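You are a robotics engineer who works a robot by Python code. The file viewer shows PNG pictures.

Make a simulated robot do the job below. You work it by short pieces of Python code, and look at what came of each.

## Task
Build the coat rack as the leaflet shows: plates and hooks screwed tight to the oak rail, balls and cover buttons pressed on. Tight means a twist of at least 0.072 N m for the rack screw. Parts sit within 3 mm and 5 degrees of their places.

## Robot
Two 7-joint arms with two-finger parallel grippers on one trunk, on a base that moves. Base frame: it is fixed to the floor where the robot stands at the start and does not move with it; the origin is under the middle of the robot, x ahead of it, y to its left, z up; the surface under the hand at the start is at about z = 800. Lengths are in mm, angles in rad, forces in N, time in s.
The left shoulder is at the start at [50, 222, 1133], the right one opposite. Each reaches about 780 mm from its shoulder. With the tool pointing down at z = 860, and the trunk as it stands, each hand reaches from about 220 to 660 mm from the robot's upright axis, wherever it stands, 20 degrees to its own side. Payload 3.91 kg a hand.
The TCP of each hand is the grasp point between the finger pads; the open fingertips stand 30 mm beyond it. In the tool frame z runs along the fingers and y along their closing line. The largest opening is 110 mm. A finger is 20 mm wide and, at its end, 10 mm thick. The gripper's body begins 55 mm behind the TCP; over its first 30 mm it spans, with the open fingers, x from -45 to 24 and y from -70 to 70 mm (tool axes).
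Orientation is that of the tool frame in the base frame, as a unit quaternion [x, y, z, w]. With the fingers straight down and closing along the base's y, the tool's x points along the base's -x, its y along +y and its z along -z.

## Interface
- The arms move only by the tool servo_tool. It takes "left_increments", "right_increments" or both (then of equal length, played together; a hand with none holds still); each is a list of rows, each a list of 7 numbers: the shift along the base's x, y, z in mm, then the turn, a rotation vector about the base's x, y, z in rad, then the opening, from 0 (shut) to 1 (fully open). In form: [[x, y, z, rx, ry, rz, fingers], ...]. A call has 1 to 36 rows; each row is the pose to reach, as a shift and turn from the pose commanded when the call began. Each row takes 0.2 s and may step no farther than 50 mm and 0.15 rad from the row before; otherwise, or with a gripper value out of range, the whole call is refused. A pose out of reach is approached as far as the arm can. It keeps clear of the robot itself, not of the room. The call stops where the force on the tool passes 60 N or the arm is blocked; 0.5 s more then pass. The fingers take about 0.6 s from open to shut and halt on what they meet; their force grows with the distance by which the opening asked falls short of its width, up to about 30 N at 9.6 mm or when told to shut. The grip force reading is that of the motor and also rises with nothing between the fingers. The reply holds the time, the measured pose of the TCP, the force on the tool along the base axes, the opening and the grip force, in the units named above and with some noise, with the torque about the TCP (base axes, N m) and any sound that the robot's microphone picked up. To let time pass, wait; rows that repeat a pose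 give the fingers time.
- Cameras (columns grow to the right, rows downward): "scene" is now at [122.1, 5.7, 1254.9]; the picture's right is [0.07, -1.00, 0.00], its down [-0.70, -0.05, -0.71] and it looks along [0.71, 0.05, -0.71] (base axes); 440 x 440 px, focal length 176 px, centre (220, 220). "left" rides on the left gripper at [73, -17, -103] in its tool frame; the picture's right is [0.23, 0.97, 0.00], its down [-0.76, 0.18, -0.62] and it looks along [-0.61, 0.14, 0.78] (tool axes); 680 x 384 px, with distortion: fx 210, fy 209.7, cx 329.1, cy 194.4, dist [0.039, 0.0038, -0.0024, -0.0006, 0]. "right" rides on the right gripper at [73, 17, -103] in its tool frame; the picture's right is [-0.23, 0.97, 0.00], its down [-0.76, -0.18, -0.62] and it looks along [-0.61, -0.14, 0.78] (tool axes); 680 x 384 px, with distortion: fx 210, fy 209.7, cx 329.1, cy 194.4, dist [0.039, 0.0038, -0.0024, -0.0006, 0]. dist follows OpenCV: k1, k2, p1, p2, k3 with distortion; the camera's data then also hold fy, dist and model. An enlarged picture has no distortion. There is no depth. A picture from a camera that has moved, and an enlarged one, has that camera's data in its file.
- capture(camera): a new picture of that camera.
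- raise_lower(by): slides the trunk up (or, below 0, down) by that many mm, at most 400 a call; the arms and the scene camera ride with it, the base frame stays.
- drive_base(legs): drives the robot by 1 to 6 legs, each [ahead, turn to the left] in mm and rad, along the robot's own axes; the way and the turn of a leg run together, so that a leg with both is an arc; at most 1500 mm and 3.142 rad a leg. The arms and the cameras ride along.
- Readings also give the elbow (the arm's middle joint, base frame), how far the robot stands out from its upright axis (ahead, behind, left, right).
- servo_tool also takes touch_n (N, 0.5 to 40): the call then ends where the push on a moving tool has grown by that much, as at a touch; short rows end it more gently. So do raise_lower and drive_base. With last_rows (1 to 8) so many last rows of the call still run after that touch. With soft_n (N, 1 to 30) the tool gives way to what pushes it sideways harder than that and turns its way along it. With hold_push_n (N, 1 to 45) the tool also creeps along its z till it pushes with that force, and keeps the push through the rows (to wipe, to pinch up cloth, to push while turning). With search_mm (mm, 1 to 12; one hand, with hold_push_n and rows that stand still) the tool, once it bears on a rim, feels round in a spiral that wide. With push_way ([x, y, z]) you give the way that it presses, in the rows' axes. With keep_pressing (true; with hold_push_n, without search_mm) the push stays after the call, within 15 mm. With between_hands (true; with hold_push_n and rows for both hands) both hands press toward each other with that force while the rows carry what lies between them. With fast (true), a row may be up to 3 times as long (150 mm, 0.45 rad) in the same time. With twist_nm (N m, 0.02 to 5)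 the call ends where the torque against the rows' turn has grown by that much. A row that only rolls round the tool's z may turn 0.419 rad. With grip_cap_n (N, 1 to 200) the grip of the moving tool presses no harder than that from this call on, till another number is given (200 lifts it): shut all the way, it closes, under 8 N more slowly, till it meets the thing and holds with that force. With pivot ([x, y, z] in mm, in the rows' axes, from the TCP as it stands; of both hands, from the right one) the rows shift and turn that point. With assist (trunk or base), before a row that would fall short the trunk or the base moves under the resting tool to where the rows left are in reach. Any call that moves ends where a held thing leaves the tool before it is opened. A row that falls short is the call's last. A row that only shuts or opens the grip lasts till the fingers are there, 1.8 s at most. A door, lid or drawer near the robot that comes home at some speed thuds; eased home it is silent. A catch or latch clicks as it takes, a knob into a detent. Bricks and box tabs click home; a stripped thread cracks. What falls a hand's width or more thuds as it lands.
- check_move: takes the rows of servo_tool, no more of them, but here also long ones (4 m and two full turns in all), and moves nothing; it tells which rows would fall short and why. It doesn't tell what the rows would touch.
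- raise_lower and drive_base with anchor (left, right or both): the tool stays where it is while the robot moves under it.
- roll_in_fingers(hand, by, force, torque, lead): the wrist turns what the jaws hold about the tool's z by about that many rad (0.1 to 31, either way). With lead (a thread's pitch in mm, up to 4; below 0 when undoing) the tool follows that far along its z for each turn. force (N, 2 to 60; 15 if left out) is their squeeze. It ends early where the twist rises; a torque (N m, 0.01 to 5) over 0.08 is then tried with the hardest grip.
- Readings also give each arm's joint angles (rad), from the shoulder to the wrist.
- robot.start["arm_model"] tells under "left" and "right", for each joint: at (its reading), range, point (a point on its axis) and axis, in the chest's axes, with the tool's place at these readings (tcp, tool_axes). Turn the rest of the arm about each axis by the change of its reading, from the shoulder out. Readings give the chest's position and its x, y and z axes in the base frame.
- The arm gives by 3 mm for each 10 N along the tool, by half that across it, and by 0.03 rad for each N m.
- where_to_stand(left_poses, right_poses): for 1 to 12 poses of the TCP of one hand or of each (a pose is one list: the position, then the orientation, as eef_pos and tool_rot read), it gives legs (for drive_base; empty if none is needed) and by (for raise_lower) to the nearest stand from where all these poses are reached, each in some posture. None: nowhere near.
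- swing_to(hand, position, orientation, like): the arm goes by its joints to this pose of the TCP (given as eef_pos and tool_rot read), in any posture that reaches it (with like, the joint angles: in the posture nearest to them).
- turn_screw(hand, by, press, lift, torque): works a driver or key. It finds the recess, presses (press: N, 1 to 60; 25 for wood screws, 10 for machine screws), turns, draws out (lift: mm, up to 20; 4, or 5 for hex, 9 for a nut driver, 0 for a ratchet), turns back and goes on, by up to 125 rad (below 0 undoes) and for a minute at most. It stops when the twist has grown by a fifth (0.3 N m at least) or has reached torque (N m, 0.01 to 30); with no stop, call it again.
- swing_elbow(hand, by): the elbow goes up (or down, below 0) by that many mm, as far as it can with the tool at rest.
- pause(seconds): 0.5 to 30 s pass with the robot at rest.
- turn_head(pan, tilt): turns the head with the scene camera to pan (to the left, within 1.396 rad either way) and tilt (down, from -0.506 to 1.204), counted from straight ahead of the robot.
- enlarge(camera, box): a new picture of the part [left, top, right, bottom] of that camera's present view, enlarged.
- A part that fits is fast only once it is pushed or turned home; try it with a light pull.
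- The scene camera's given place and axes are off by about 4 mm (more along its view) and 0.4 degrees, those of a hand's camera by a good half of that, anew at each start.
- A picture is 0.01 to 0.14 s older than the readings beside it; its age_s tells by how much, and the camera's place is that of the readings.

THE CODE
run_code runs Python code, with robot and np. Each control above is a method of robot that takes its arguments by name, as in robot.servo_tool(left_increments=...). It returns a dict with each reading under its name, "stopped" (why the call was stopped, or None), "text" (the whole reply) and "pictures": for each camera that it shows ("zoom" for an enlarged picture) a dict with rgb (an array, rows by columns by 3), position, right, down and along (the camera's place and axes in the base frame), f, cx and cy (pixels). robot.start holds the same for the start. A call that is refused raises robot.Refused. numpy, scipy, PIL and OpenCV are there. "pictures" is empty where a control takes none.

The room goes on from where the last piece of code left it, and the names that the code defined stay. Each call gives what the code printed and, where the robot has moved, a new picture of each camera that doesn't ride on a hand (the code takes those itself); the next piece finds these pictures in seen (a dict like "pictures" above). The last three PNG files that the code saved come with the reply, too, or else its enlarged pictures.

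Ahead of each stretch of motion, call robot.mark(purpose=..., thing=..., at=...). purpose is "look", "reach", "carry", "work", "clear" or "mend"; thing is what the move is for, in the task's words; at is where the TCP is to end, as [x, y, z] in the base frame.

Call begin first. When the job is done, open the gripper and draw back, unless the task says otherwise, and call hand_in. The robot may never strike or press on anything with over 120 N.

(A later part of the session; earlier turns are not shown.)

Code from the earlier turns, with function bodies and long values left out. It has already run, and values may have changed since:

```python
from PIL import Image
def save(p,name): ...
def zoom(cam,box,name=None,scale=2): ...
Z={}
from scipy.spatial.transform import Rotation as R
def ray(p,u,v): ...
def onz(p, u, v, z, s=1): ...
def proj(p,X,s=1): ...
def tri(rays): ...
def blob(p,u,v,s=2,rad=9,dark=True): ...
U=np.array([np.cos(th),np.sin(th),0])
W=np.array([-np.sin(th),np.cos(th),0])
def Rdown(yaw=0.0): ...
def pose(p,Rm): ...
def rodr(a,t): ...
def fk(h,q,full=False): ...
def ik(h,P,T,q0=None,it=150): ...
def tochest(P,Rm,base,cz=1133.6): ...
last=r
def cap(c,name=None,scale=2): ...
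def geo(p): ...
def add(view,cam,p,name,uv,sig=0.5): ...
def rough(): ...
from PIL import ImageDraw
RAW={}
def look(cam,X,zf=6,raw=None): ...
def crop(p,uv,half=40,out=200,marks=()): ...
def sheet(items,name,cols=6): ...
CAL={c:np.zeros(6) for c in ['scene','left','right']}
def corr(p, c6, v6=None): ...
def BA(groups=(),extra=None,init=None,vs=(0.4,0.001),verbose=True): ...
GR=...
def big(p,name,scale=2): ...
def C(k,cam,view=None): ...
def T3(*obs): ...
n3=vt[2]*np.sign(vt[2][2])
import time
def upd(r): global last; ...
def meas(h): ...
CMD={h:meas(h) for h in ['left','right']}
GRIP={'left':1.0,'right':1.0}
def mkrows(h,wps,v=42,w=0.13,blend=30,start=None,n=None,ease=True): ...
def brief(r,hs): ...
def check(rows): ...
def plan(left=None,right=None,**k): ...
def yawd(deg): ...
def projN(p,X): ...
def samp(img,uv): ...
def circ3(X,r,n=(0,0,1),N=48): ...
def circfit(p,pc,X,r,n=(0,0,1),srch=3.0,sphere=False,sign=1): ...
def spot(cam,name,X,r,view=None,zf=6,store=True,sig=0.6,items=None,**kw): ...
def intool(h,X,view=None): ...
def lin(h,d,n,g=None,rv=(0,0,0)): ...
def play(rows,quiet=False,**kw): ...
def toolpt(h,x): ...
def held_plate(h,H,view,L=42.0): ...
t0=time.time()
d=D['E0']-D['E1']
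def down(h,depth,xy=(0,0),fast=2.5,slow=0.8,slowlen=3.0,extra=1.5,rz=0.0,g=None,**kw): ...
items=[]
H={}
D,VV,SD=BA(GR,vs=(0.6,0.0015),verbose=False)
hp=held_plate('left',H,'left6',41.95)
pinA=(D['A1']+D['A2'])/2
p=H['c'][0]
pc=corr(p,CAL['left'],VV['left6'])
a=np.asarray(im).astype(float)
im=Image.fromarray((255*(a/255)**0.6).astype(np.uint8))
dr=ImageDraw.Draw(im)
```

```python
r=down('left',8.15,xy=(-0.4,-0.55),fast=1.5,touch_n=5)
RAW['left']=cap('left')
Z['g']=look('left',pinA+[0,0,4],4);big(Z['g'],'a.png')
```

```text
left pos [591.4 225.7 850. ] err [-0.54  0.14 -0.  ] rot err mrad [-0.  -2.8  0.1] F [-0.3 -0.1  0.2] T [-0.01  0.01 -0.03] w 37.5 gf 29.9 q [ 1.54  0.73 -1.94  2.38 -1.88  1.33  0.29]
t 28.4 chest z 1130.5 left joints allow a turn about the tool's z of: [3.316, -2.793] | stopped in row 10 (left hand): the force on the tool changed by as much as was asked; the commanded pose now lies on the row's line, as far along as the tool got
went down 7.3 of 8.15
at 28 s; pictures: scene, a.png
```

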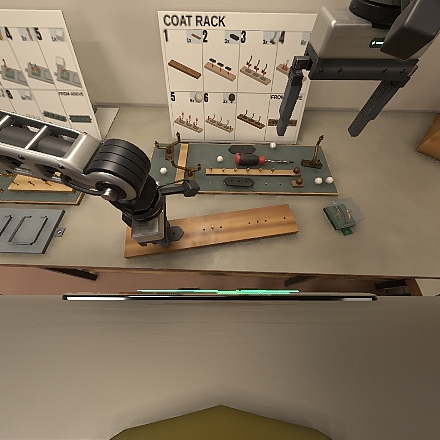

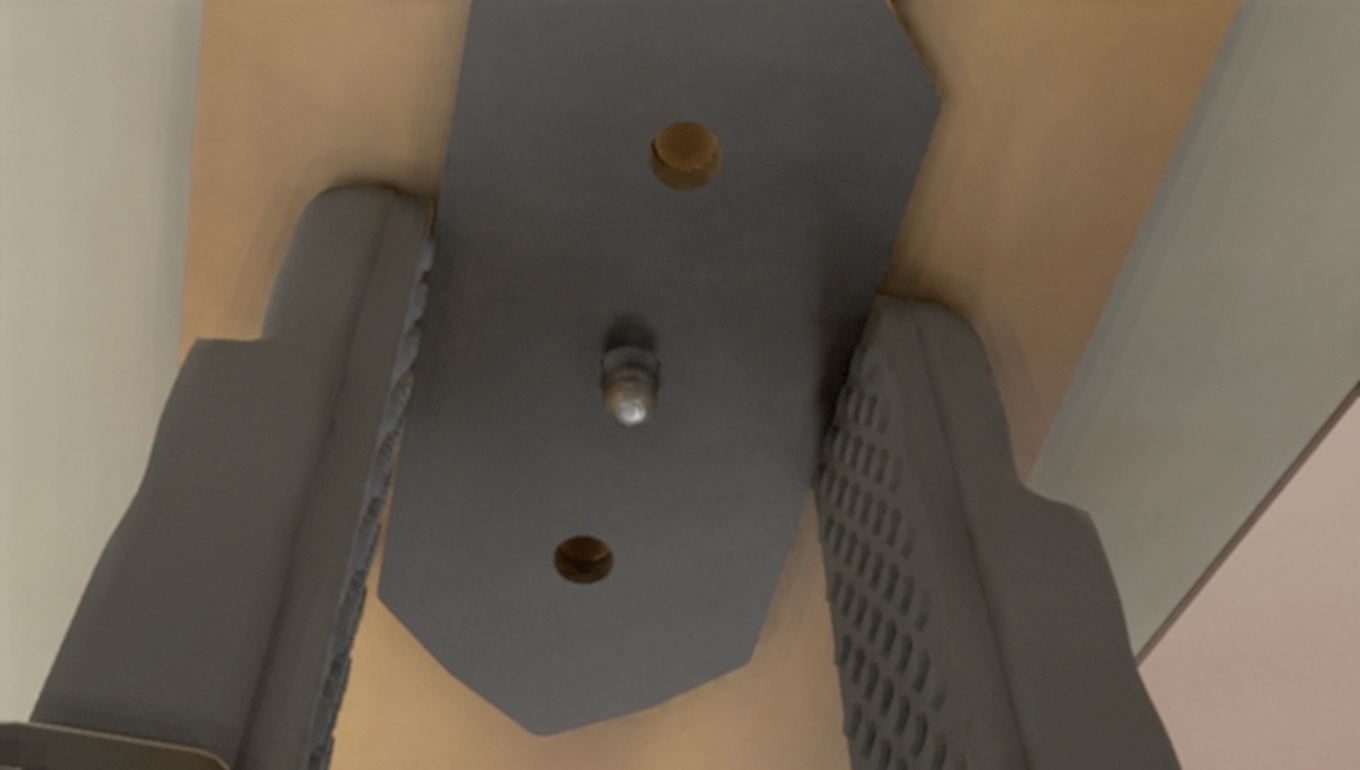

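```python
def camtool(h,p):
    # picture geometry in the tool frame, from the nominal mount (averaged over readings) and the fitted correction
    q=dict(p);q['position']=MOUNT[h][0];q['right'],q['down'],q['along']=MOUNT[h][1].T
    return corr(q,CAL[h])
MOUNT={}
for h in ['left','right']:
    p=cap(h);P,Rm=meas(h)
    M=Rm.inv().as_matrix()@np.array([p['right'],p['down'],p['along']]).T
    print(h,Rm.inv().apply(p['position']-P));print(np.round(M*1000))
    MOUNT[h]=(np.array([73,-17 if h=='left' else 17,-103.]),M)
pt=camtool('left',Z['g3'])
def onplane(p,u,v,ax,val,s=1):
    o,d=ray(p,u/s,v/s);return o+d*(val-o[ax])/d[ax]
for uv in [(515,262),(440,253),(415,275),(386,368),(335,370),(297,470),(215,655),(850,335),(915,350),(955,475),(1000,492),(1100,760)]:
    print(uv,onplane(pt,*uv,0,10,2),onplane(pt,*uv,0,7,2))
R2=C('p2R','right','right1');S3=C('u3','scene','scene1')
# handle outline: tangent rays from two cameras
for nm,p,pts in [('R',R2,[(700,215),(700,366),(790,199),(810,348),(600,240),(610,372)]),('S',S3,[(200,276),(200,424),(110,276),(90,420),(290,293),(290,420)])]:
    for uv in pts:
        o,d=ray(p,uv[0]/2,uv[1]/2);X=o+d*(829-o[2])/d[2];print(nm,uv,round(X@U,1),round(X@W,1),'slope',round((d@U)/d[2],3))
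print([ (n,round(D[n]@U,1),round(D[n]@W,1)) for n in ['p2c','p2b']])
```

```text
left [  73.44  -19.25 -103.55]
[[ 228. -762. -607.]
 [ 974.  177.  143.]
 [  -1. -623.  782.]]
right [  72.97   16.46 -101.86]
[[-228. -761. -607.]
 [ 974. -179. -141.]
 [  -2. -623.  782.]]
(515, 262) [ 10.   -19.17  29.71] [  7.   -19.36  36.  ]
(440, 253) [ 10.   -27.38  28.04] [  7.   -27.96  34.25]
(415, 275) [ 10.   -29.12  21.62] [  7.   -29.77  27.53]
(386, 368) [ 10.   -28.65   1.69] [  7.   -29.28   6.67]
(335, 370) [ 10.   -32.98  -0.41] [  7.   -33.81   4.47]
(297, 470) [ 10.   -32.64 -16.96] [  7.   -33.46 -12.86]
(215, 655) [ 10.   -32.9  -39.81] [  7.   -33.74 -36.77]
(850, 335) [10.   20.37 29.05] [ 7.   22.02 35.31]
(915, 350) [10.   28.33 28.7 ] [ 7.   30.36 34.95]
(955, 475) [10.   28.54  2.51] [ 7.   30.58  7.53]
(1000, 492) [10.   33.08  0.94] [ 7.   35.33  5.88]
(1100, 760) [ 10.    33.63 -35.75] [  7.    35.91 -32.52]
R (700, 215) 761.4 137.2 slope -0.599
R (700, 366) 801.6 136.1 slope -0.72
R (790, 199) 761.6 156.5 slope -0.599
R (810, 348) 802.0 161.2 slope -0.721
R (600, 240) 763.0 115.4 slope -0.603
R (610, 372) 798.8 115.4 slope -0.711
S (200, 276) 805.5 129.6 slope -1.108
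S (200, 424) 756.7 132.1 slope -0.983
S (110, 276) 804.9 151.7 slope -1.106
S (90, 420) 757.4 158.1 slope -0.984
S (290, 293) 800.2 107.8 slope -1.094
S (290, 420) 758.5 110.8 slope -0.987
[('p2c', np.float64(840.3), np.float64(144.8)), ('p2b', np.float64(841.2), np.float64(123.8))]
at 28 s; pictures: none, as the robot has not moved
```

```python
def hold(h,n,g=None):
    return np.array([[0,0,0,0,0,0,GRIP[h] if g is None else g/110]]*n,float)
def pad(rows,lead=None):
    """equal length: hands start after lead[h] rows, and rest at their last row"""
    out={}
    for h,rw in rows.items():
        k=(lead or {}).get(h,0);out[h]=np.vstack([hold(h,k),rw]) if k else rw
    n=max(len(x) for x in out.values())
    return {h:np.vstack([x]+[x[-1:]]*(n-len(x))) for h,x in out.items()}
def release_then(h,g,wps,nopen=2,**k):
    a=hold(h,nopen,g);g0=GRIP[h];GRIP[h]=g/110
    b=mkrows(h,wps,**k);GRIP[h]=g0
    return np.vstack([a,b])
d=D['p2c']-D['p2b'];yaw2=-90-np.degrees(np.arctan2(d[0],d[1]));print(yaw2,D['p2c'])
c=CMD['left'][0]
Lr=release_then('left',48,[(c+[0,0,45],None,None),([650,205,965],yawd(-10),98)],blend=25)
tgt=np.r_[D['p2c'][:2],880]
Rr_=mkrows('right',[([825,-45,975],yawd(yaw2+8),55),(tgt,yawd(yaw2),46)],blend=50)
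rows=pad({'left':Lr,'right':Rr_})
print(len(Lr),len(Rr_),check(rows)['text'])
robot.mark(purpose="reach",thing="second plate",at=[float(x) for x in tgt])
r=play(rows)
RAW['right']=cap('right','a.png')
RAW['scene']=cap('scene')
Z['g']=look('scene',pinA,7);big(Z['g'],'b.png')
```

```text
-99.16007977597152 [852.21 -28.64 815.1 ]
18 15 every row is in reach
left pos [648.  204.6 964.4] err [-2.  -0.4 -0.6] rot err mrad [-3.6  4.3 -7.7] F [-0.3 -0.3  0. ] T [0.02 0.   0.02] w 100.4 gf 0.0 q [ 1.77  0.72 -1.7   2.21 -1.44  1.48 -1.66]
right pos [850.7 -30.3 879.3] err [-1.51 -1.66 -0.7 ] rot err mrad [-4.8 -6.7 -3. ] F [ 0.2 -0.4  0.2] T [-0.01  0.   -0.04] w 46.1 gf 0.1 q [ 1.45  0.16 -1.57  0.9  -1.66  1.48 -0.85]
t 32.9 chest z 1131.4 left joints allow a turn about the tool's z of: [1.222, -4.712] | right joints allow a turn about the tool's z of: [3.84, -2.094]
at 33 s; pictures: scene, a.png, b.png
```

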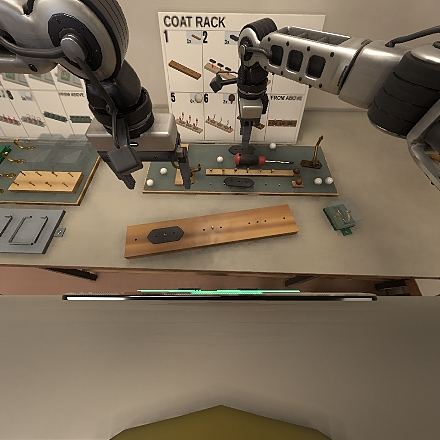

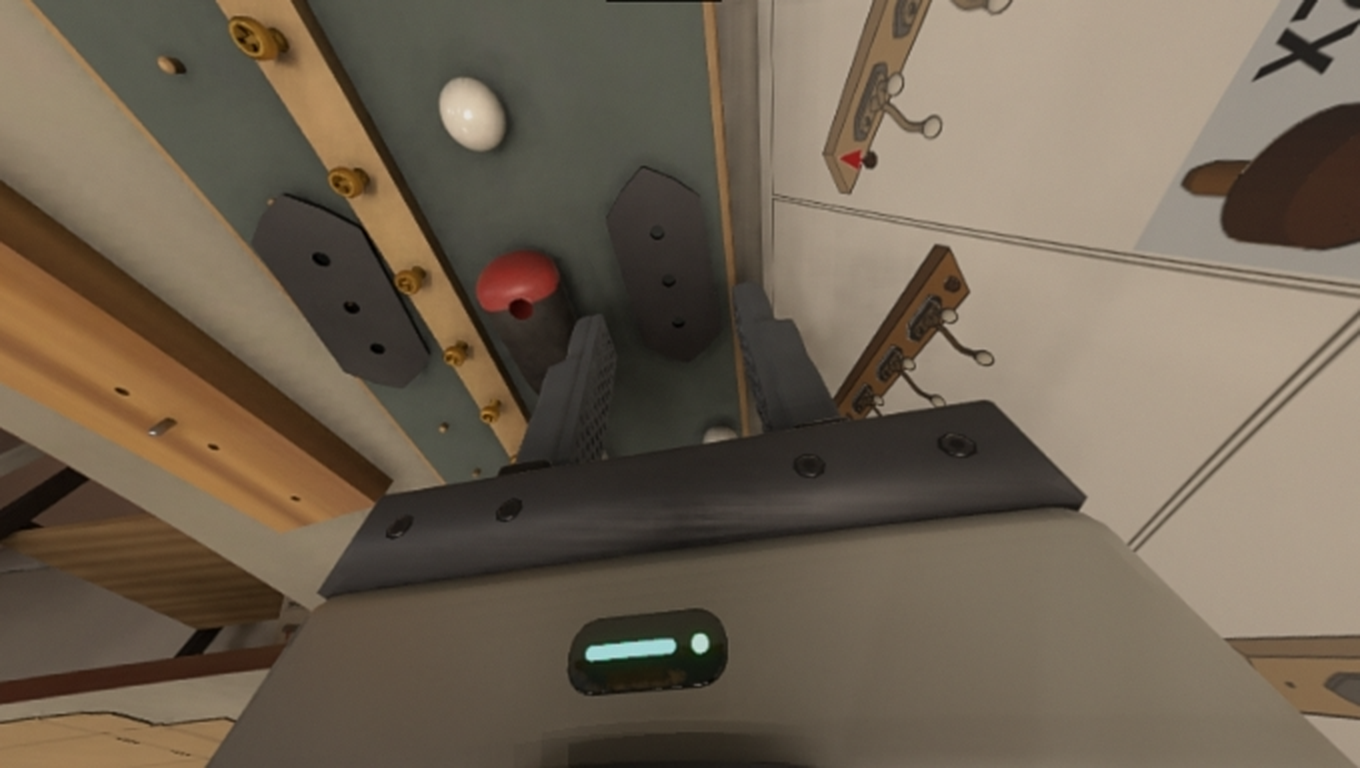

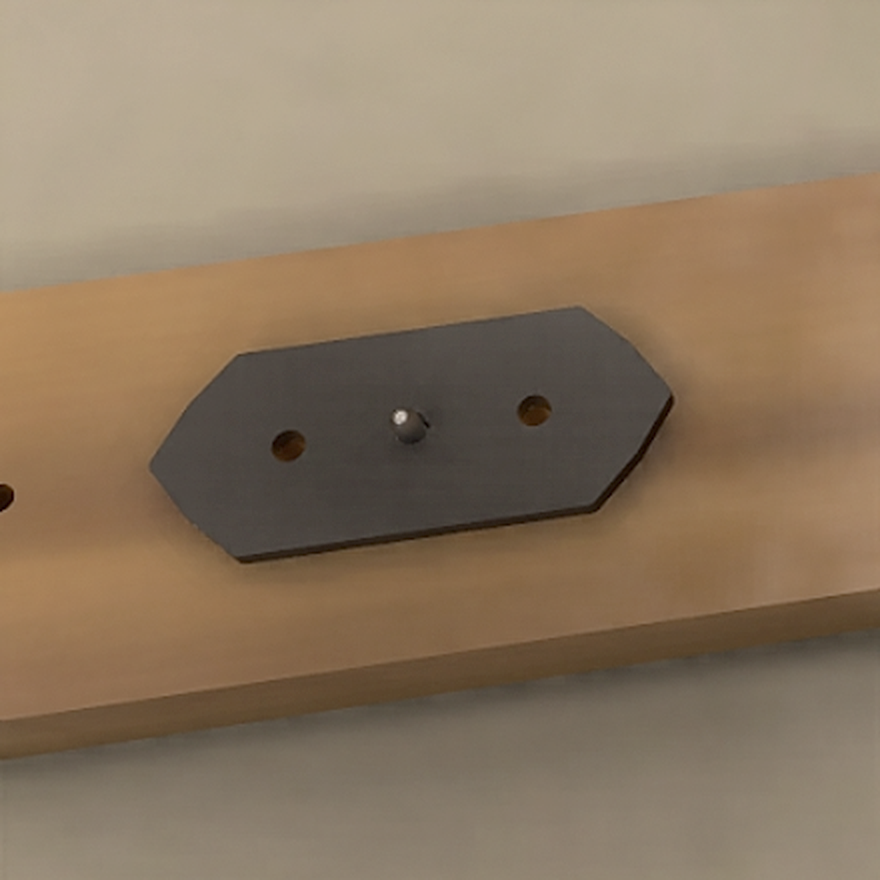

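```python
VN={'left':6,'right':1,'scene':1}
MS={'left':[],'right':[]}
def newview(cam):
    RAW[cam]=cap(cam);VN[cam]+=1
    if cam!='scene':
        p=RAW[cam];P,Rm=meas(cam)
        MS[cam].append((Rm.inv().apply(p['position']-P),Rm.inv().as_matrix()@np.array([p['right'],p['down'],p['along']]).T))
    return cam+str(VN[cam])
def nominal(h):
    s=1 if h=='left' else -1
    Ms=[m for _,m in MS['left']]+[np.diag([1,-1,1])@m@np.diag([-1,1,1]) for _,m in MS['right']]+[MOUNT0['left'],np.diag([1,-1,1])@MOUNT0['right']@np.diag([-1,1,1])]
    u_,_,vt=np.linalg.svd(np.mean(Ms,0));M=u_@vt
    if s<0:M=np.diag([1,-1,1])@M@np.diag([-1,1,1])
    return np.array([73,-17*s,-103.]),M
MOUNT0={h:MOUNT[h][1] for h in MOUNT}
def truepose(h,view):
    MOUNT[h]=nominal(h)
    a=corr(RAW[h],CAL[h],VV[view]);b=camtool(h,RAW[h])
    Ma=np.array([a['right'],a['down'],a['along']]).T;Mb=np.array([b['right'],b['down'],b['along']]).T
    Rm=R.from_matrix(Ma@Mb.T);return a['position']-Rm.apply(b['position']),Rm
def refit(verbose=False):
    global D,VV,SD
    D,VV,SD=BA(GR,vs=(0.7,0.0015),verbose=verbose)
RAD={'E':2.49,'A':2.49,'B':2.49,'C':2.49,'p':2.86,'h':2.86,'b':9.9}
def fix(cam,names,view,items,srch=3):
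    for n in names:
        if n[0]=='b':spot(cam,n,D[n],9.9,view,zf=3,items=items,sphere=True,sign=-1,sig=1.0,srch=srch+1)
        else:spot(cam,n,D[n],RAD[n[0]],view,items=items,srch=srch,n=n3 if n[:2]=='p3' else (0,0,1))
v=newview('right');items=[]
D['p2a']=2*D['p2c']-D['p2b']
fix('right',['p2a','p2c','p2b','p3a','p3c','p3b','b3','C1','C2','E1'],v,items,4)
sheet(items,'a.png',5)
refit(True);print(VV[v][:3],VV[v][3:]*1000)
P,Rm=truepose('right',v);print(P,meas('right')[0],CMD['right'][0],((Rm*CMD['right'][1].inv()).as_rotvec()*1000))
print([Rm.inv().apply(D[n]-P) for n in ['p2a','p2c','p2b']],D['p2c'],D['A1'])
```

```text
scene [ 0.28  3.31 12.47] [ 3.99  3.54 -2.59] sd [0.92 1.24 1.57] [1.6  1.53 1.44]
left [ 1.94  0.44 -2.58] [ 4.02 -0.12  3.16] sd [0.51 1.1  1.34] [1.35 1.25 1.33]
right [-4.83  0.24 -7.04] [-0.16 -3.33 -1.09] sd [0.67 1.14 1.4 ] [1.48 1.39 1.27]
rms 0.18520457481961325 worst [('scene0', 'h3S', array([-0.3,  0.7])), ('right1', 'h3a', array([-0.1,  0.6])), ('right1', 'C1', array([ 0.6, -0.1])), ('scene0', 'tip', array([ 0.5, -0.5])), ('scene1', 'h3S', array([ 0.2, -0.5]))]
[-0.68 -0.32  0.21] [ 0.24 -0.97 -0.16]
[852.78 -31.23 879.72] [850.7 -30.3 879.3] [852.21 -28.64 880.  ] [-3.38 -5.01 -3.49]
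[array([22.97, -0.78, 63.99]), array([ 1.91, -0.71, 64.04]), array([-19.15,  -0.62,  64.1 ])] [852.71 -29.45 815.67] [591.85 247.61 819.85]
at 33 s; pictures: a.png
```

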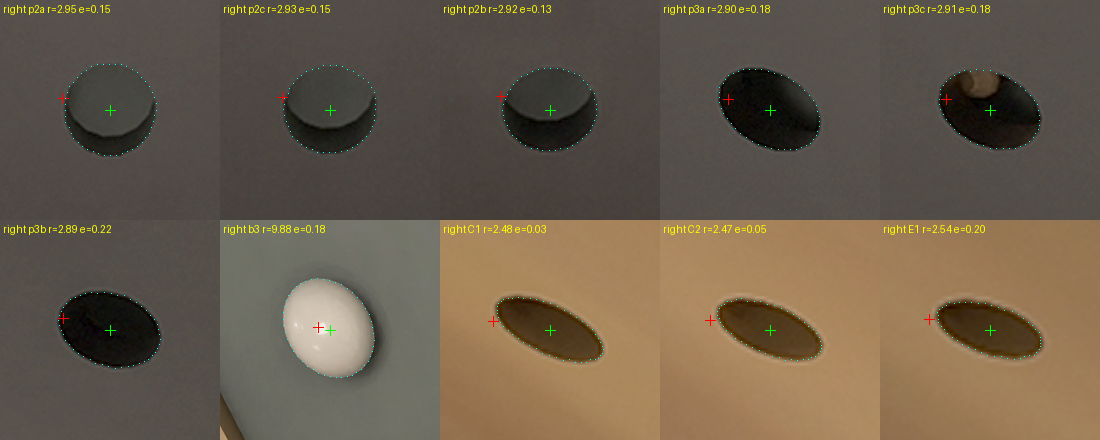

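```python
Z['gr']=look('right',toolpt('right',[3,0,30]),4);big(Z['gr'],'a.png')
pt=camtool('right',Z['gr']);w=last['right_gripper_width']
im=Image.open('a.png');dr=ImageDraw.Draw(im)
for s in [1,-1]:
    for x in [10,-10]:
        q=proj(pt,[x,s*(w/2+0.9),29.5])*2;dr.ellipse([q[0]-3,q[1]-3,q[0]+3,q[1]+3],outline='red');print(q)
im.save('a.png')
pt=camtool('left',Z['g3'])
for uv in [(515,262),(850,335)]:print(onplane(pt,*uv,0,10,2))
pt=camtool('left',Z['g1'])
for uv in [(438,377),(895,474)]:print(onplane(pt,*uv,0,10,2))
```

```text
[1023.15  278.42]
[1048.56  470.73]
[500.2 389.5]
[562.52 565.71]
[ 10.   -19.59  30.07]
[10.   20.22 29.45]
[ 10.   -26.9   29.15]
[10.   27.11 28.93]
at 33 s; pictures: a.png
```

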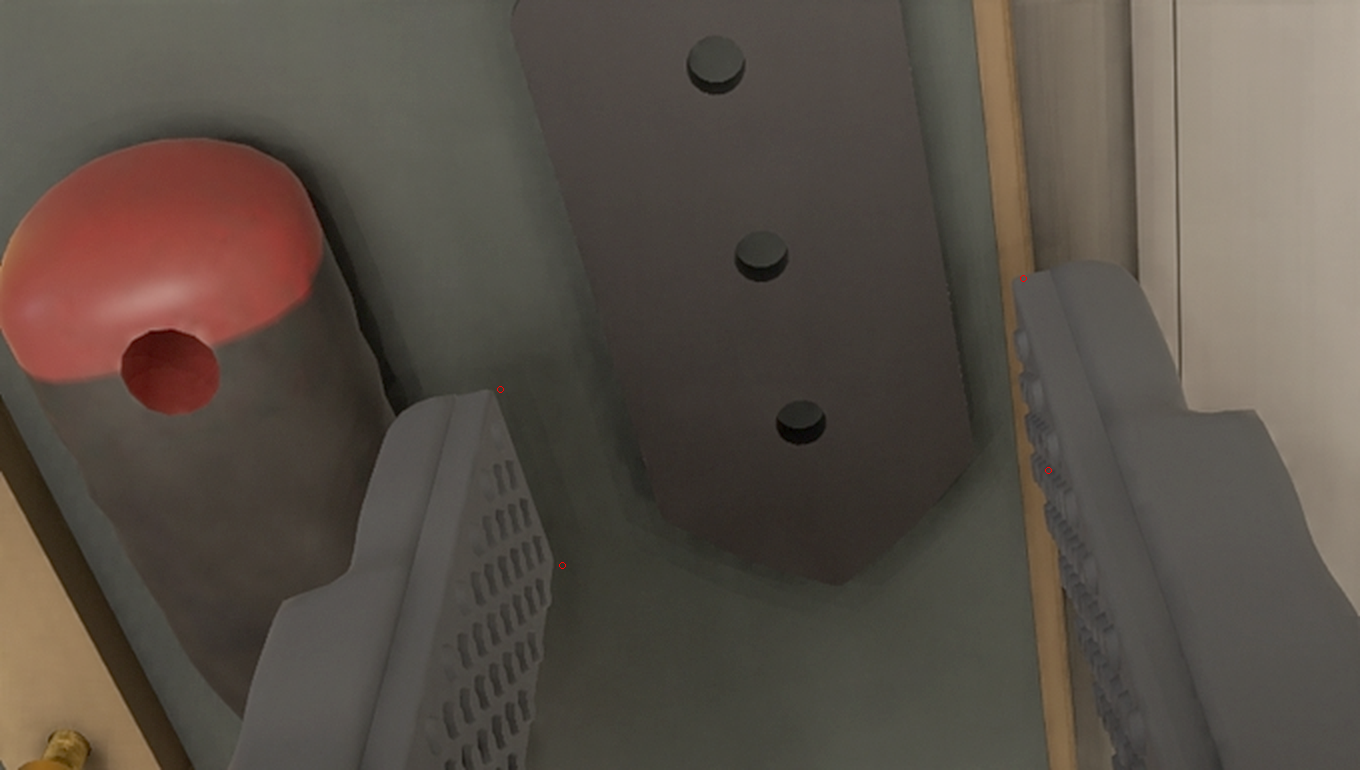

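```python
FT={'left':[(geo(Z['g3']),(515/2,262/2),-19.9),(geo(Z['g3']),(850/2,335/2),19.9),(geo(Z['g1']),(438/2,377/2),-27),(geo(Z['g1']),(895/2,474/2),27)],
    'right':[(geo(Z['gr']),(1013/2,280/2),24),(geo(Z['gr']),(491/2,390/2),-24)]}
def camtool(h,p):
    def base(p):
        q=dict(p);q['position']=MOUNT[h][0];q['right'],q['down'],q['along']=MOUNT[h][1].T
        return corr(q,CAL[h])
    e=np.mean([onplane(base(g),*uv,2,29.5)-[9.9,y,29.5] for g,uv,y in FT[h]],0)
    q=base(p);q['position']=q['position']-e
    return q
P,Rm=truepose('right',v);print(P,[Rm.inv().apply(D[n]-P) for n in ['p2a','p2c','p2b']])
robot.mark(purpose="reach",thing="second plate",at=[852.7,-29.5,843])
dxy=(D['p2c']-P)[:2]
r=down('right',P[2]-842.3,xy=dxy,fast=5,slow=0.9,slowlen=3.5,extra=2.5,touch_n=2.5)
RAW['right']=cap('right');Z['g']=look('right',toolpt('right',[3,0,30]),3.5);big(Z['g'],'a.png')
```

```text
[851.96 -30.9  879.72] [array([22.77,  0.08, 63.99]), array([ 1.71,  0.15, 64.04]), array([-19.35,   0.24,  64.1 ])]
right pos [851.5 -26.7 843.3] err [-1.46  0.49 -0.  ] rot err mrad [-4.6 -3.9 -3. ] F [ 0.  -0.5  0.5] T [0.01 0.   0.  ] w 46.0 gf 0.3 q [ 1.39  0.13 -1.59  0.84 -1.68  1.42 -0.88]
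t 36.2 chest z 1131.2 right joints allow a turn about the tool's z of: [3.84, -2.094] | stopped in row 14 (right hand): the force on the tool changed by as much as was asked; the commanded pose now lies on the row's line, as far along as the tool got
went down 36.0 of 37.42
at 36 s; pictures: scene, a.png
```

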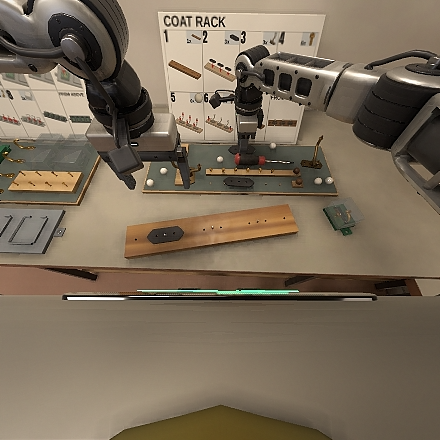

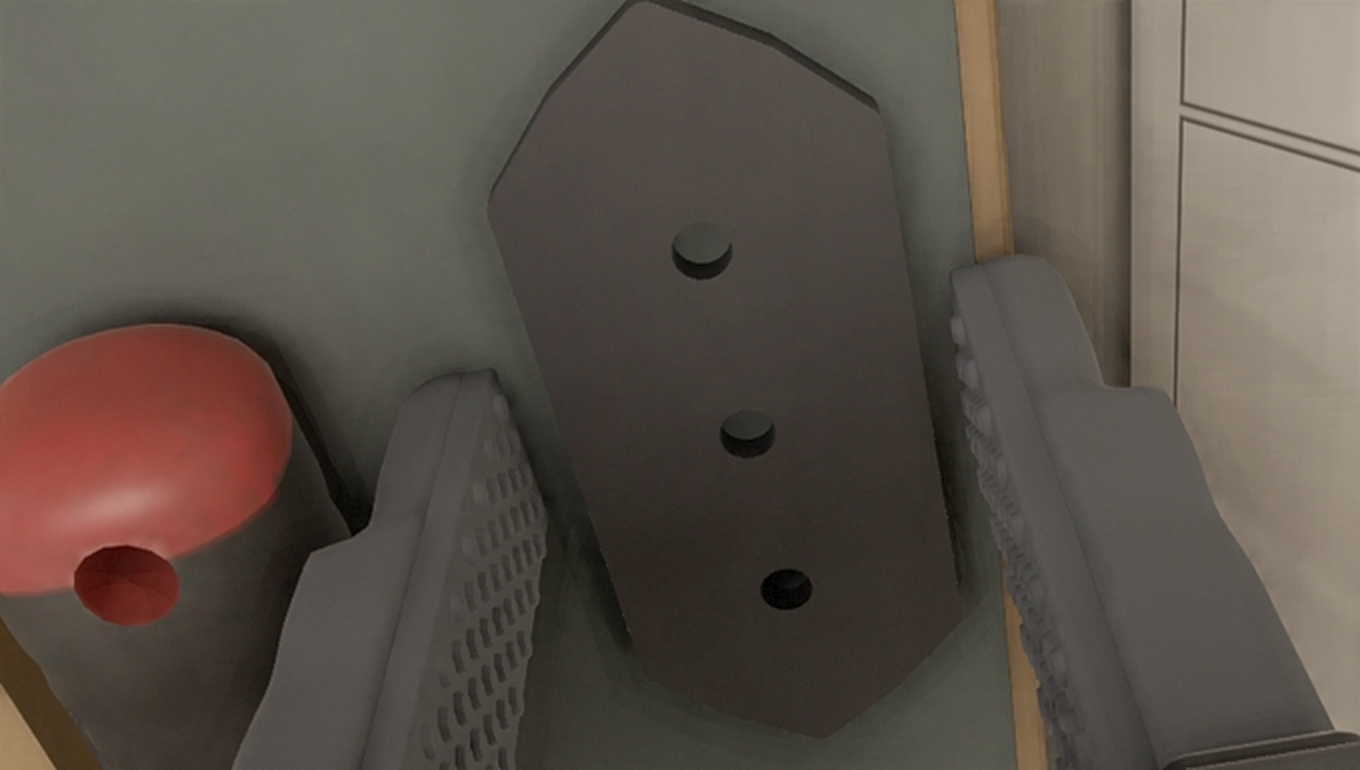

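```python
r=play({'right':hold('right',1,0)})
if 36<last['right_gripper_width']<39:
    pinC=(D['C1']+D['C2'])/2;d=D['E0']-D['E1'];ryaw=-np.degrees(np.arctan2(d[0],d[1]))
    c=CMD['right'][0];tgt=np.array([pinC[0],pinC[1]+2,865])
    rows=plan(right=[(c+[0,0,65],None,None),([610,-3,900],yawd(-90+ryaw),None),(tgt,None,None)],blend=30,v=38)
    print(len(rows['right']),check(rows)['text'])
    robot.mark(purpose="carry",thing="second plate",at=[float(x) for x in tgt])
    r=play(rows)
    v=newview('right');big(RAW['right'],'a.png')
```

```text
right pos [851.5 -26.8 843.3] err [-1.46  0.39 -0.  ] rot err mrad [-4.6 -3.9 -3. ] F [ 0.1 -0.3  0. ] T [ 0.01  0.   -0.01] w 37.3 gf 30.0 q [ 1.39  0.13 -1.59  0.84 -1.68  1.42 -0.88]
t 37.1 chest z 1131.3 right joints allow a turn about the tool's z of: [3.84, -2.094]
11 every row is in reach
right pos [584.1   0.3 862.8] err [-1.89  1.95 -2.2 ] rot err mrad [ 1.4 -1.4 -4.9] F [ 0.2  0.7 -1.5] T [0.   0.01 0.  ] w 37.3 gf 30.0 q [ 1.36  0.64 -1.66  2.23 -1.84  1.5  -0.12]
t 39.7 chest z 1131.3 right joints allow a turn about the tool's z of: [3.316, -2.967]
at 40 s; pictures: scene, a.png
```

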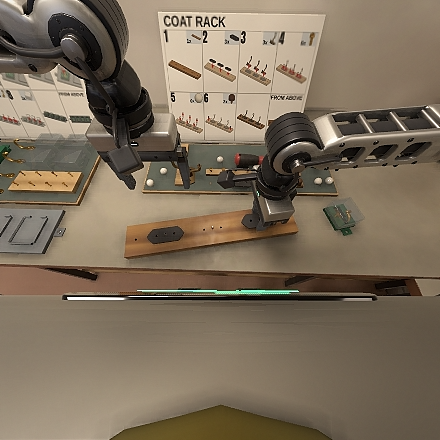

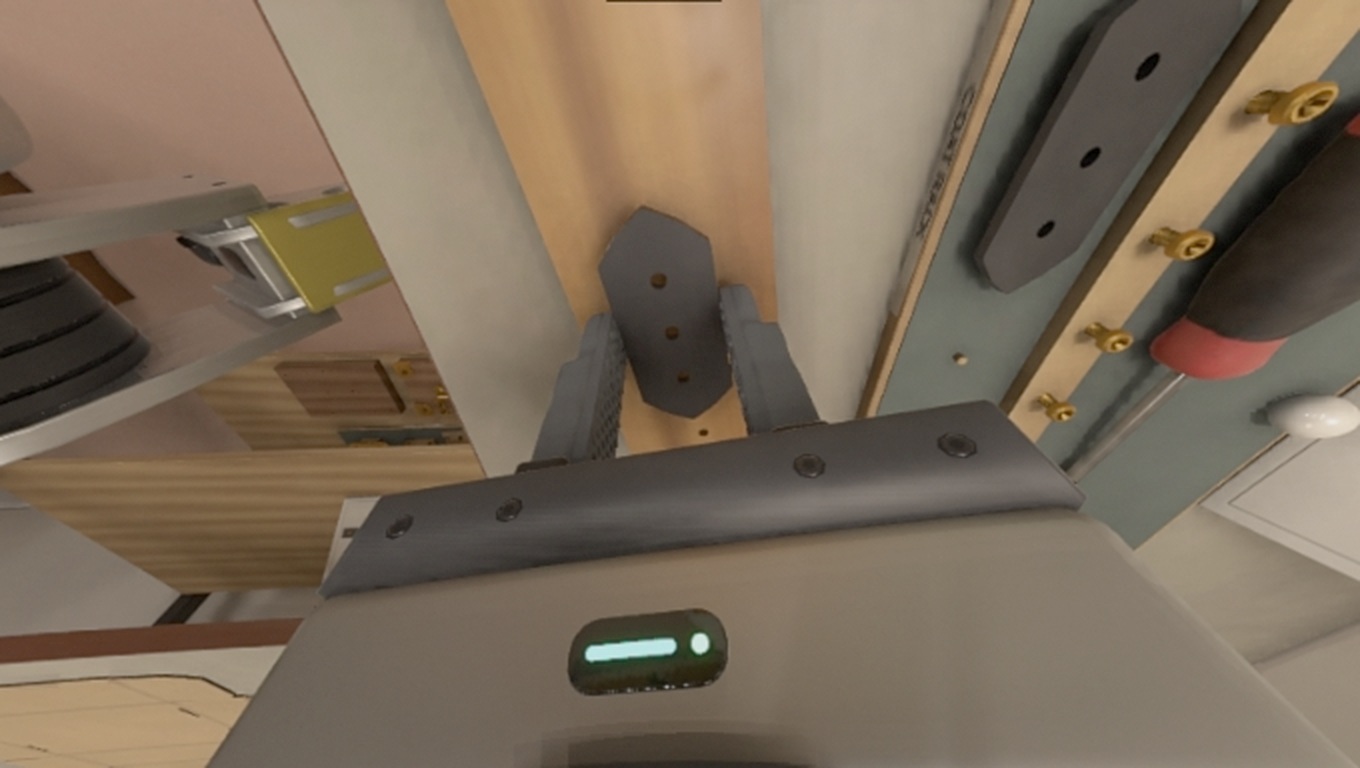

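```python
items=[]
fix('right',['E1','p3a','p3c','p3b','b4'],v,items,3)
H={}
for n,x in [('a',19.0),('c',-2.0),('b',-23.0)]:
    H[n]=spot('right',n,toolpt('right',[x,0,27]),2.88,items=items,sign=0,srch=2.5)
sheet(items,'a.png',4)
refit(True);print(VV[v][:3],VV[v][3:]*1000)
def yawof(a,b):d=a-b;return -np.degrees(np.arctan2(d[0],d[1]))
hp=held_plate('right',H,v,np.linalg.norm(D['C1']-D['C2']));P,Rm=truepose('right',v);print(P,hp,[Rm.inv().apply(hp[n]-P) for n in hp])
pinC=(D['C1']+D['C2'])/2;print('pin',pinC,'delta',pinC-hp['c'],yawof(hp['a'],hp['b']),yawof(D['E0'],D['E1']))
```

```text
scene [-0.1   3.58 12.61] [ 4.42  3.92 -2.53] sd [0.89 1.23 1.56] [1.56 1.51 1.43]
left [ 2.    0.49 -2.46] [ 4.04 -0.22  3.18] sd [0.51 1.09 1.34] [1.34 1.24 1.31]
right [-4.28  0.32 -7.03] [ 0.16 -4.04 -1.41] sd [0.59 1.12 1.36] [1.37 1.31 1.22]
rms 0.18582250555727647 worst [('scene1', 'b4', array([ 0.3, -0.8])), ('scene0', 'h3S', array([-0.3,  0.6])), ('right1', 'h3a', array([-0. ,  0.6])), ('scene0', 'tip', array([ 0.5, -0.6])), ('right3', 'b4', array([-0.4, -0.5]))]
[0.6  0.11 0.18] [-0.03 -0.37 -1.  ]
[584.45  -2.22 863.03] {'a': array([584.93,  16.93, 837.  ]), 'c': array([584.45,  -4.11, 837.  ]), 'b': array([583.94, -25.07, 837.  ])} [array([19.13, -0.06, 26.05]), array([-1.91,  0.01, 26.03]), array([-22.88,   0.06,  26.01])]
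pin [585.96  -3.44 819.81] delta [  1.52   0.67 -17.19] -1.3562237701464641 -1.348581445085486
at 40 s; pictures: a.png
```

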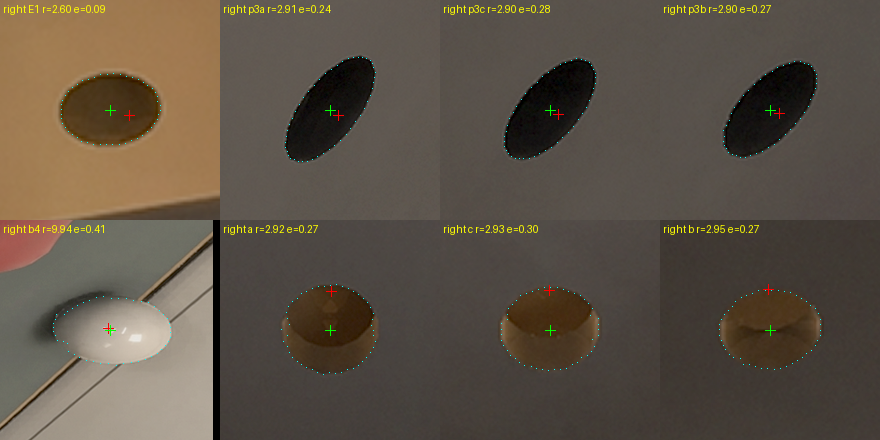

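```python
def down(h,depth,xy=(0,0),fast=2.5,slow=0.8,slowlen=3.0,extra=1.5,rz=0.0,g=None,first=None,**kw):
    g=GRIP[h] if g is None else g/110
    zs=list(first or []);z=zs[-1] if zs else 0
    n1=max(1,int(np.ceil((depth-slowlen-z)/fast)))
    zs+=list(np.linspace(z,depth-slowlen,n1+1)[1:]);z=depth-slowlen
    while z<depth+extra:z+=slow;zs.append(z)
    rw=np.array([[xy[0],xy[1],-z,0,0,rz,g] for z in zs])
    z0=meas(h)[0][2];c0=CMD[h]
    r=play({h:rw},**kw)
    CMD[h]=(np.r_[c0[0][:2]+xy,CMD[h][0][2]],R.from_euler('z',rz)*c0[1])
    print('went down',round(z0-meas(h)[0][2],2),'of',round(depth,2))
    return r
robot.mark(purpose="carry",thing="second plate",at=[586,-1.5,850])
r=down('right',13.2,xy=(1.5,0.9),first=[0.7,2.0],fast=1.6,slowlen=2,touch_n=5)
v=newview('right');Z['g']=look('right',toolpt('right',[0,0,28]),4);big(Z['g'],'a.png')
```

```text
right pos [586.7   1.4 849. ] err [-0.79  2.15 -0.8 ] rot err mrad [-2.8  0.  -4.9] F [-0.3  0.   3. ] T [-0.09 -0.07 -0.01] w 37.3 gf 30.7 q [ 1.33  0.62 -1.68  2.2  -1.88  1.49 -0.13]
t 42.5 chest z 1131.3 right joints allow a turn about the tool's z of: [3.316, -2.967]
went down 13.8 of 13.2
at 43 s; pictures: scene, a.png
```

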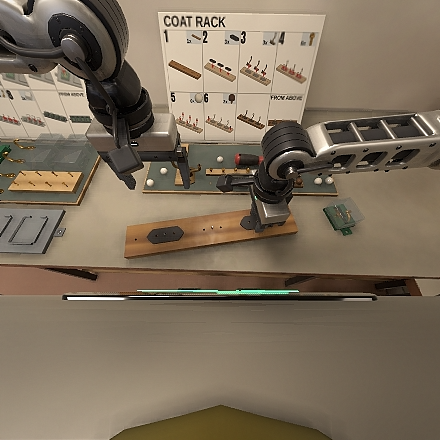

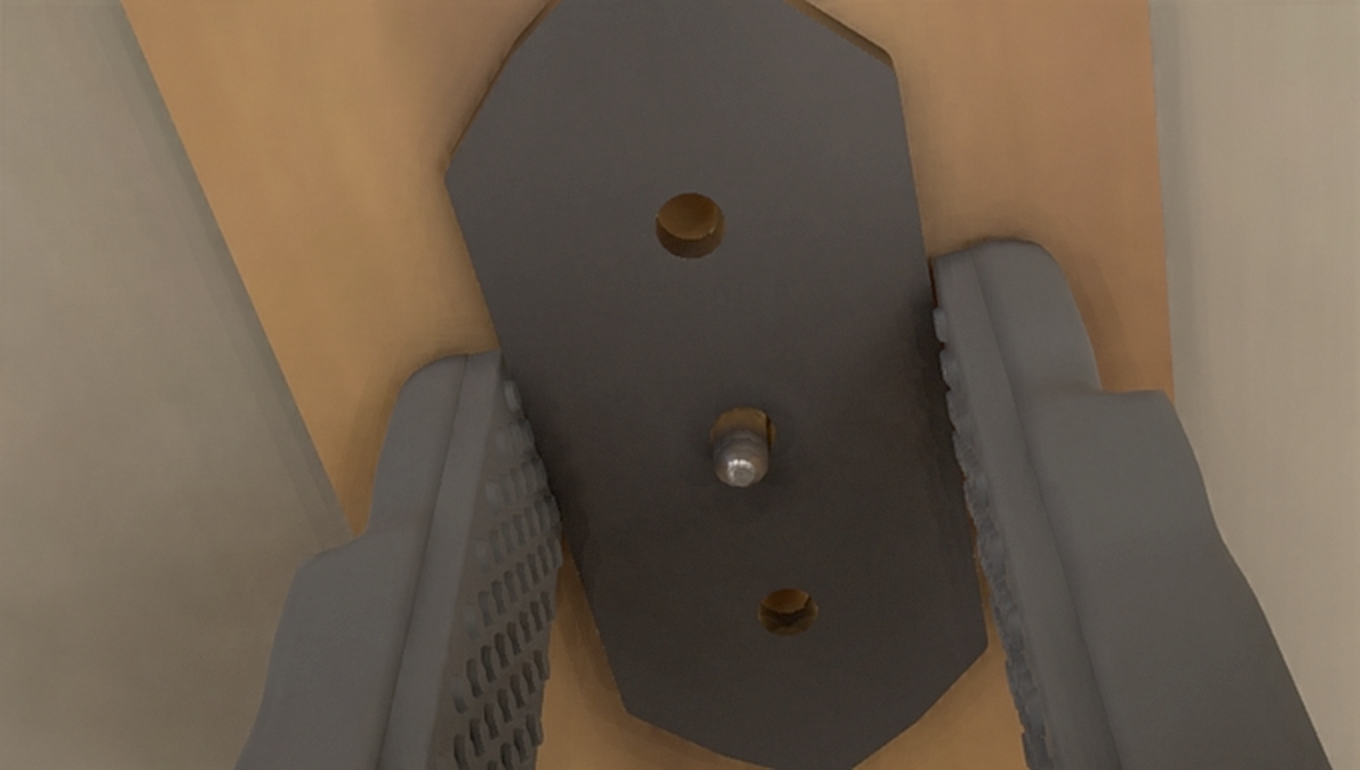

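```python
for n,(a,b,c) in pts.items() if isinstance(pts,dict) else {'tipR':[(405,230),(362,442),(1012,805)],'frontR':[(483,141),(484,299),(931,862)],'frontL':[(832,276),(959,234),(598,838)],'tipL':[(914,417),(1041,351),(526,767)],'backL':[(841,489),(897,493),(614,708)],'backR':[(507,373),(461,549),(930,731)]}.items():
    add('left1','left',Z['p3L'],'q'+n,np.array(a)/2,1.5);add('right1','right',Z['p3R'],'q'+n,np.array(b)/2,1.5);add('scene1','scene',Z['u2'],'q'+n,np.array(c)/2.5,1.5)
refit()
A=np.array([D[n] for n in D if n[0]=='q' or n[:2]=='p3']);c3=A.mean(0);_,_,vt=np.linalg.svd(A-c3);n3=vt[2]*np.sign(vt[2][2])
l3=D['p3a']-D['p3b'];l3/=np.linalg.norm(l3);n3=n3-(n3@l3)*l3;n3/=np.linalg.norm(n3)
print(n3,np.degrees(np.arccos(n3[2])),l3,D['p3c'])
R3=R.from_matrix(np.array([np.cross(l3,-n3),l3,-n3]).T)
back=np.cross(l3,n3);print(back)
g3=D['p3c']+n3*26.5+back*3.0
pre3=g3+n3*35
a3=D['h3T']-D['h3S'];a3[2]=0;a3/=np.linalg.norm(a3);l_h3=np.array([-a3[1],a3[0],0]);c_h3=D['h3a']-21*l_h3
print('hook3',c_h3,np.degrees(np.arctan2(a3[1],a3[0])),(D['h3T']-c_h3)@a3,(D['h3T']-c_h3)@l_h3,(D['h3S']-c_h3)@a3)
yh3=-90+np.degrees(np.arctan2(a3[1],a3[0]));preh3=np.r_[(c_h3-22*l_h3)[:2],882]
c=CMD['right'][0]
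Rr_=release_then('right',47,[(c+[0,0,60],None,None),(np.r_[preh3[:2],950],yawd(yh3),36),(preh3,None,None)],blend=35)
Lr=mkrows('left',[(pre3+n3*45+[0,20,0],R3,102),(pre3,None,None)],blend=35,v=34)
rows=pad({'left':Lr,'right':Rr_},{'left':7})
print(len(Lr),len(Rr_),check(rows)['text'])
robot.mark(purpose="reach",thing="third plate",at=[float(x) for x in pre3])
r=play(rows)
vl=newview('left');big(RAW['left'],'a.png');vr=newview('right');big(RAW['right'],'b.png')
```

```text
[ 0.19 -0.04  0.98] 11.445226558754477 [ 0.28  0.96 -0.02] [721.5   13.02 820.32]
[ 0.94 -0.28 -0.2 ]
hook3 [ 752.2  -225.74  815.64] -21.811002904587642 38.78084095948803 0.09536351023608228 -29.735417172336824
9 13 every row is in reach
left pos [735.   10.3 879.3] err [-1.3   0.41 -0.7 ] rot err mrad [-3.9  3.3  3.6] F [-0.3 -0.1  0.2] T [ 0.04  0.01 -0.01] w 101.6 gf 0.0 q [ 1.5  -0.04 -1.71  1.08 -1.38  1.5  -2.14]
right pos [ 743.4 -244.1  879.8] err [-0.63  2.07 -2.2 ] rot err mrad [-1.7 -1.1  0.9] F [-1.2  0.  -0.1] T [-0.03 -0.01 -0.02] w 35.9 gf 0.0 q [ 1.41  0.89 -1.53  1.44 -1.66  1.47 -0.82]
t 46.4 chest z 1132.6 left joints allow a turn about the tool's z of: [0.873, -5.411] | right joints allow a turn about the tool's z of: [3.84, -2.094]
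at 46 s; pictures: scene, a.png, b.png
```

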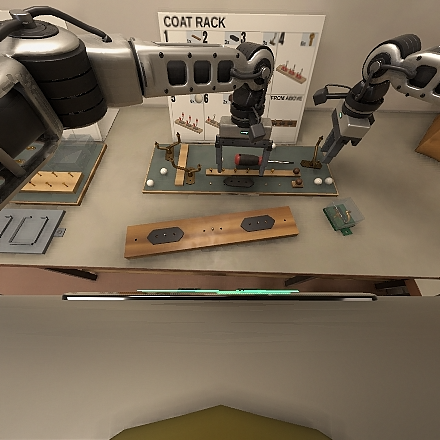

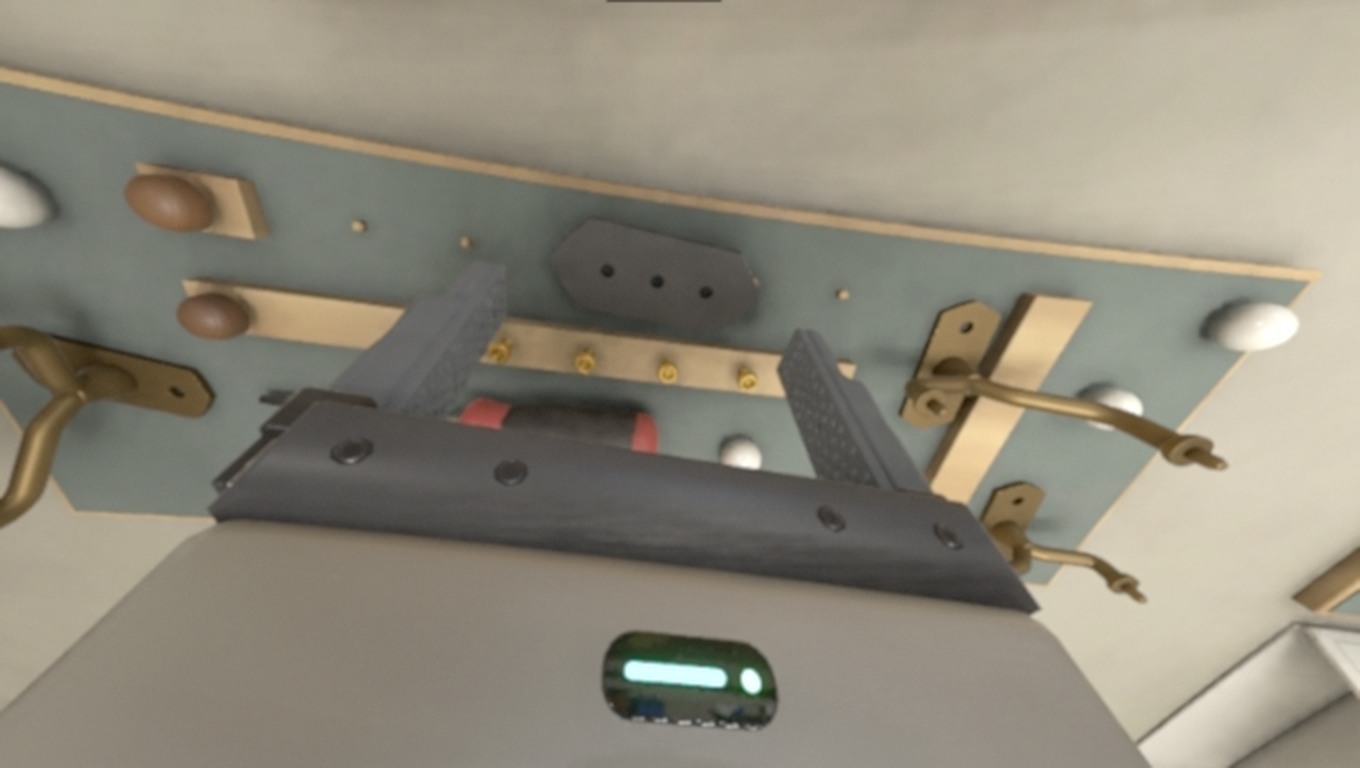

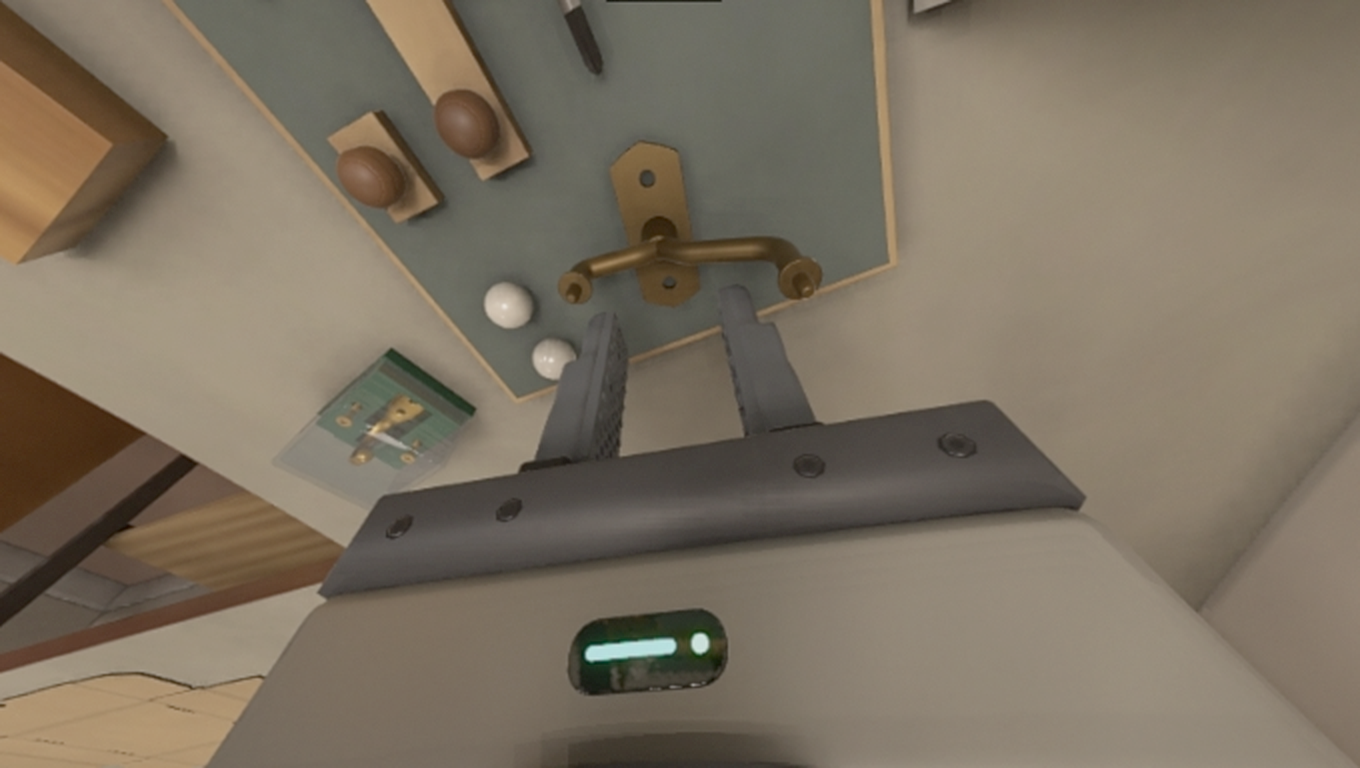

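```python
items=[]
fix('left',['p3a','p3c','p3b','h1n','h3a','b1','b3'],vl,items,3)
D['h2n']=onz(C('u1','scene','scene1'),494,464,D['h1n'][2],2.5);fix('left',['h2n'],vl,items,3)
D['h3b']=c_h3-21*l_h3
fix('right',['h3a','h3b'],vr,items,3)
# right-end balls, from the scene camera and the right hand
for n,uv in [('b5',(723,810)),('b6',(892,801))]:
    add('scene1','scene',Z['u4'],n,np.array(uv)/2.5,1.0);D[n]=onz(C('u4','scene','scene1'),*uv,D['b1'][2],2.5)
fix('right',['b5'],vr,items,3)
vs_=newview('scene')
fix('scene',['E0','B1','B2','E1'],vs_,items,3)
for n in ['A1','A2','C1','C2']:spot('scene','on'+n,D[n]+[0,0,4],2.88,items=items,sign=0,srch=1.5)
sheet(items,'a.png',5)
GR[2].append('h3b');GR[3]+=['b5','b6']
refit(True)
for v in [vl,vr,vs_]:print(v,VV[v][:3],VV[v][3:]*1000)
P,Rm=truepose('left',vl);print(P,CMD['left'][0],[Rm.inv().apply(D[n]-P) for n in ['p3a','p3c','p3b','qtipL','qtipR','qfrontL','qbackL','qfrontR','qbackR']])
Z['g']=look('left',D['p3c'],3.5);big(Z['g'],'b.png')
```

```text
scene [-0.12  2.74 12.8 ] [ 5.25  3.42 -4.44] sd [0.79 1.13 1.43] [1.47 1.41 1.48]
left [ 1.83  0.73 -2.71] [ 4.27 -0.06  3.64] sd [0.41 0.96 1.28] [1.22 1.03 1.18]
right [-4.12  0.55 -7.37] [ 0.01 -4.26 -1.49] sd [0.51 1.07 1.26] [1.33 1.26 1.15]
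rms 0.2549144157544363 worst [('left1', 'qbackL', array([-1.2,  1. ])), ('scene2', 'E0', array([-0.1,  1.2])), ('scene2', 'E1', array([-1.2, -1. ])), ('left1', 'qfrontR', array([-0.8,  0.6])), ('scene1', 'qbackL', array([-0.8,  0.4]))]
left7 [-0.16 -0.31  0.04] [ 0.52 -0.04  1.25]
right5 [ 0.01 -0.01  0.01] [ 0.01  0.04 -0.05]
scene2 [-0.03 -0.92  0.61] [ 2.07 -1.05 -9.48]
[735.7    9.28 879.09] [736.3    9.89 880.  ] [array([ 2.61, 22.14, 59.93]), array([ 2.66,  1.12, 60.05]), array([  2.71, -19.9 ,  60.19]), array([ 2.56, 45.83, 60.35]), array([  2.73, -43.49,  61.27]), array([21.27, 31.03, 60.17]), array([-16.67,  31.26,  60.97]), array([ 20.99, -28.46,  61.52]), array([-15.88, -28.87,  60.53])]
at 46 s; pictures: a.png, b.png
```

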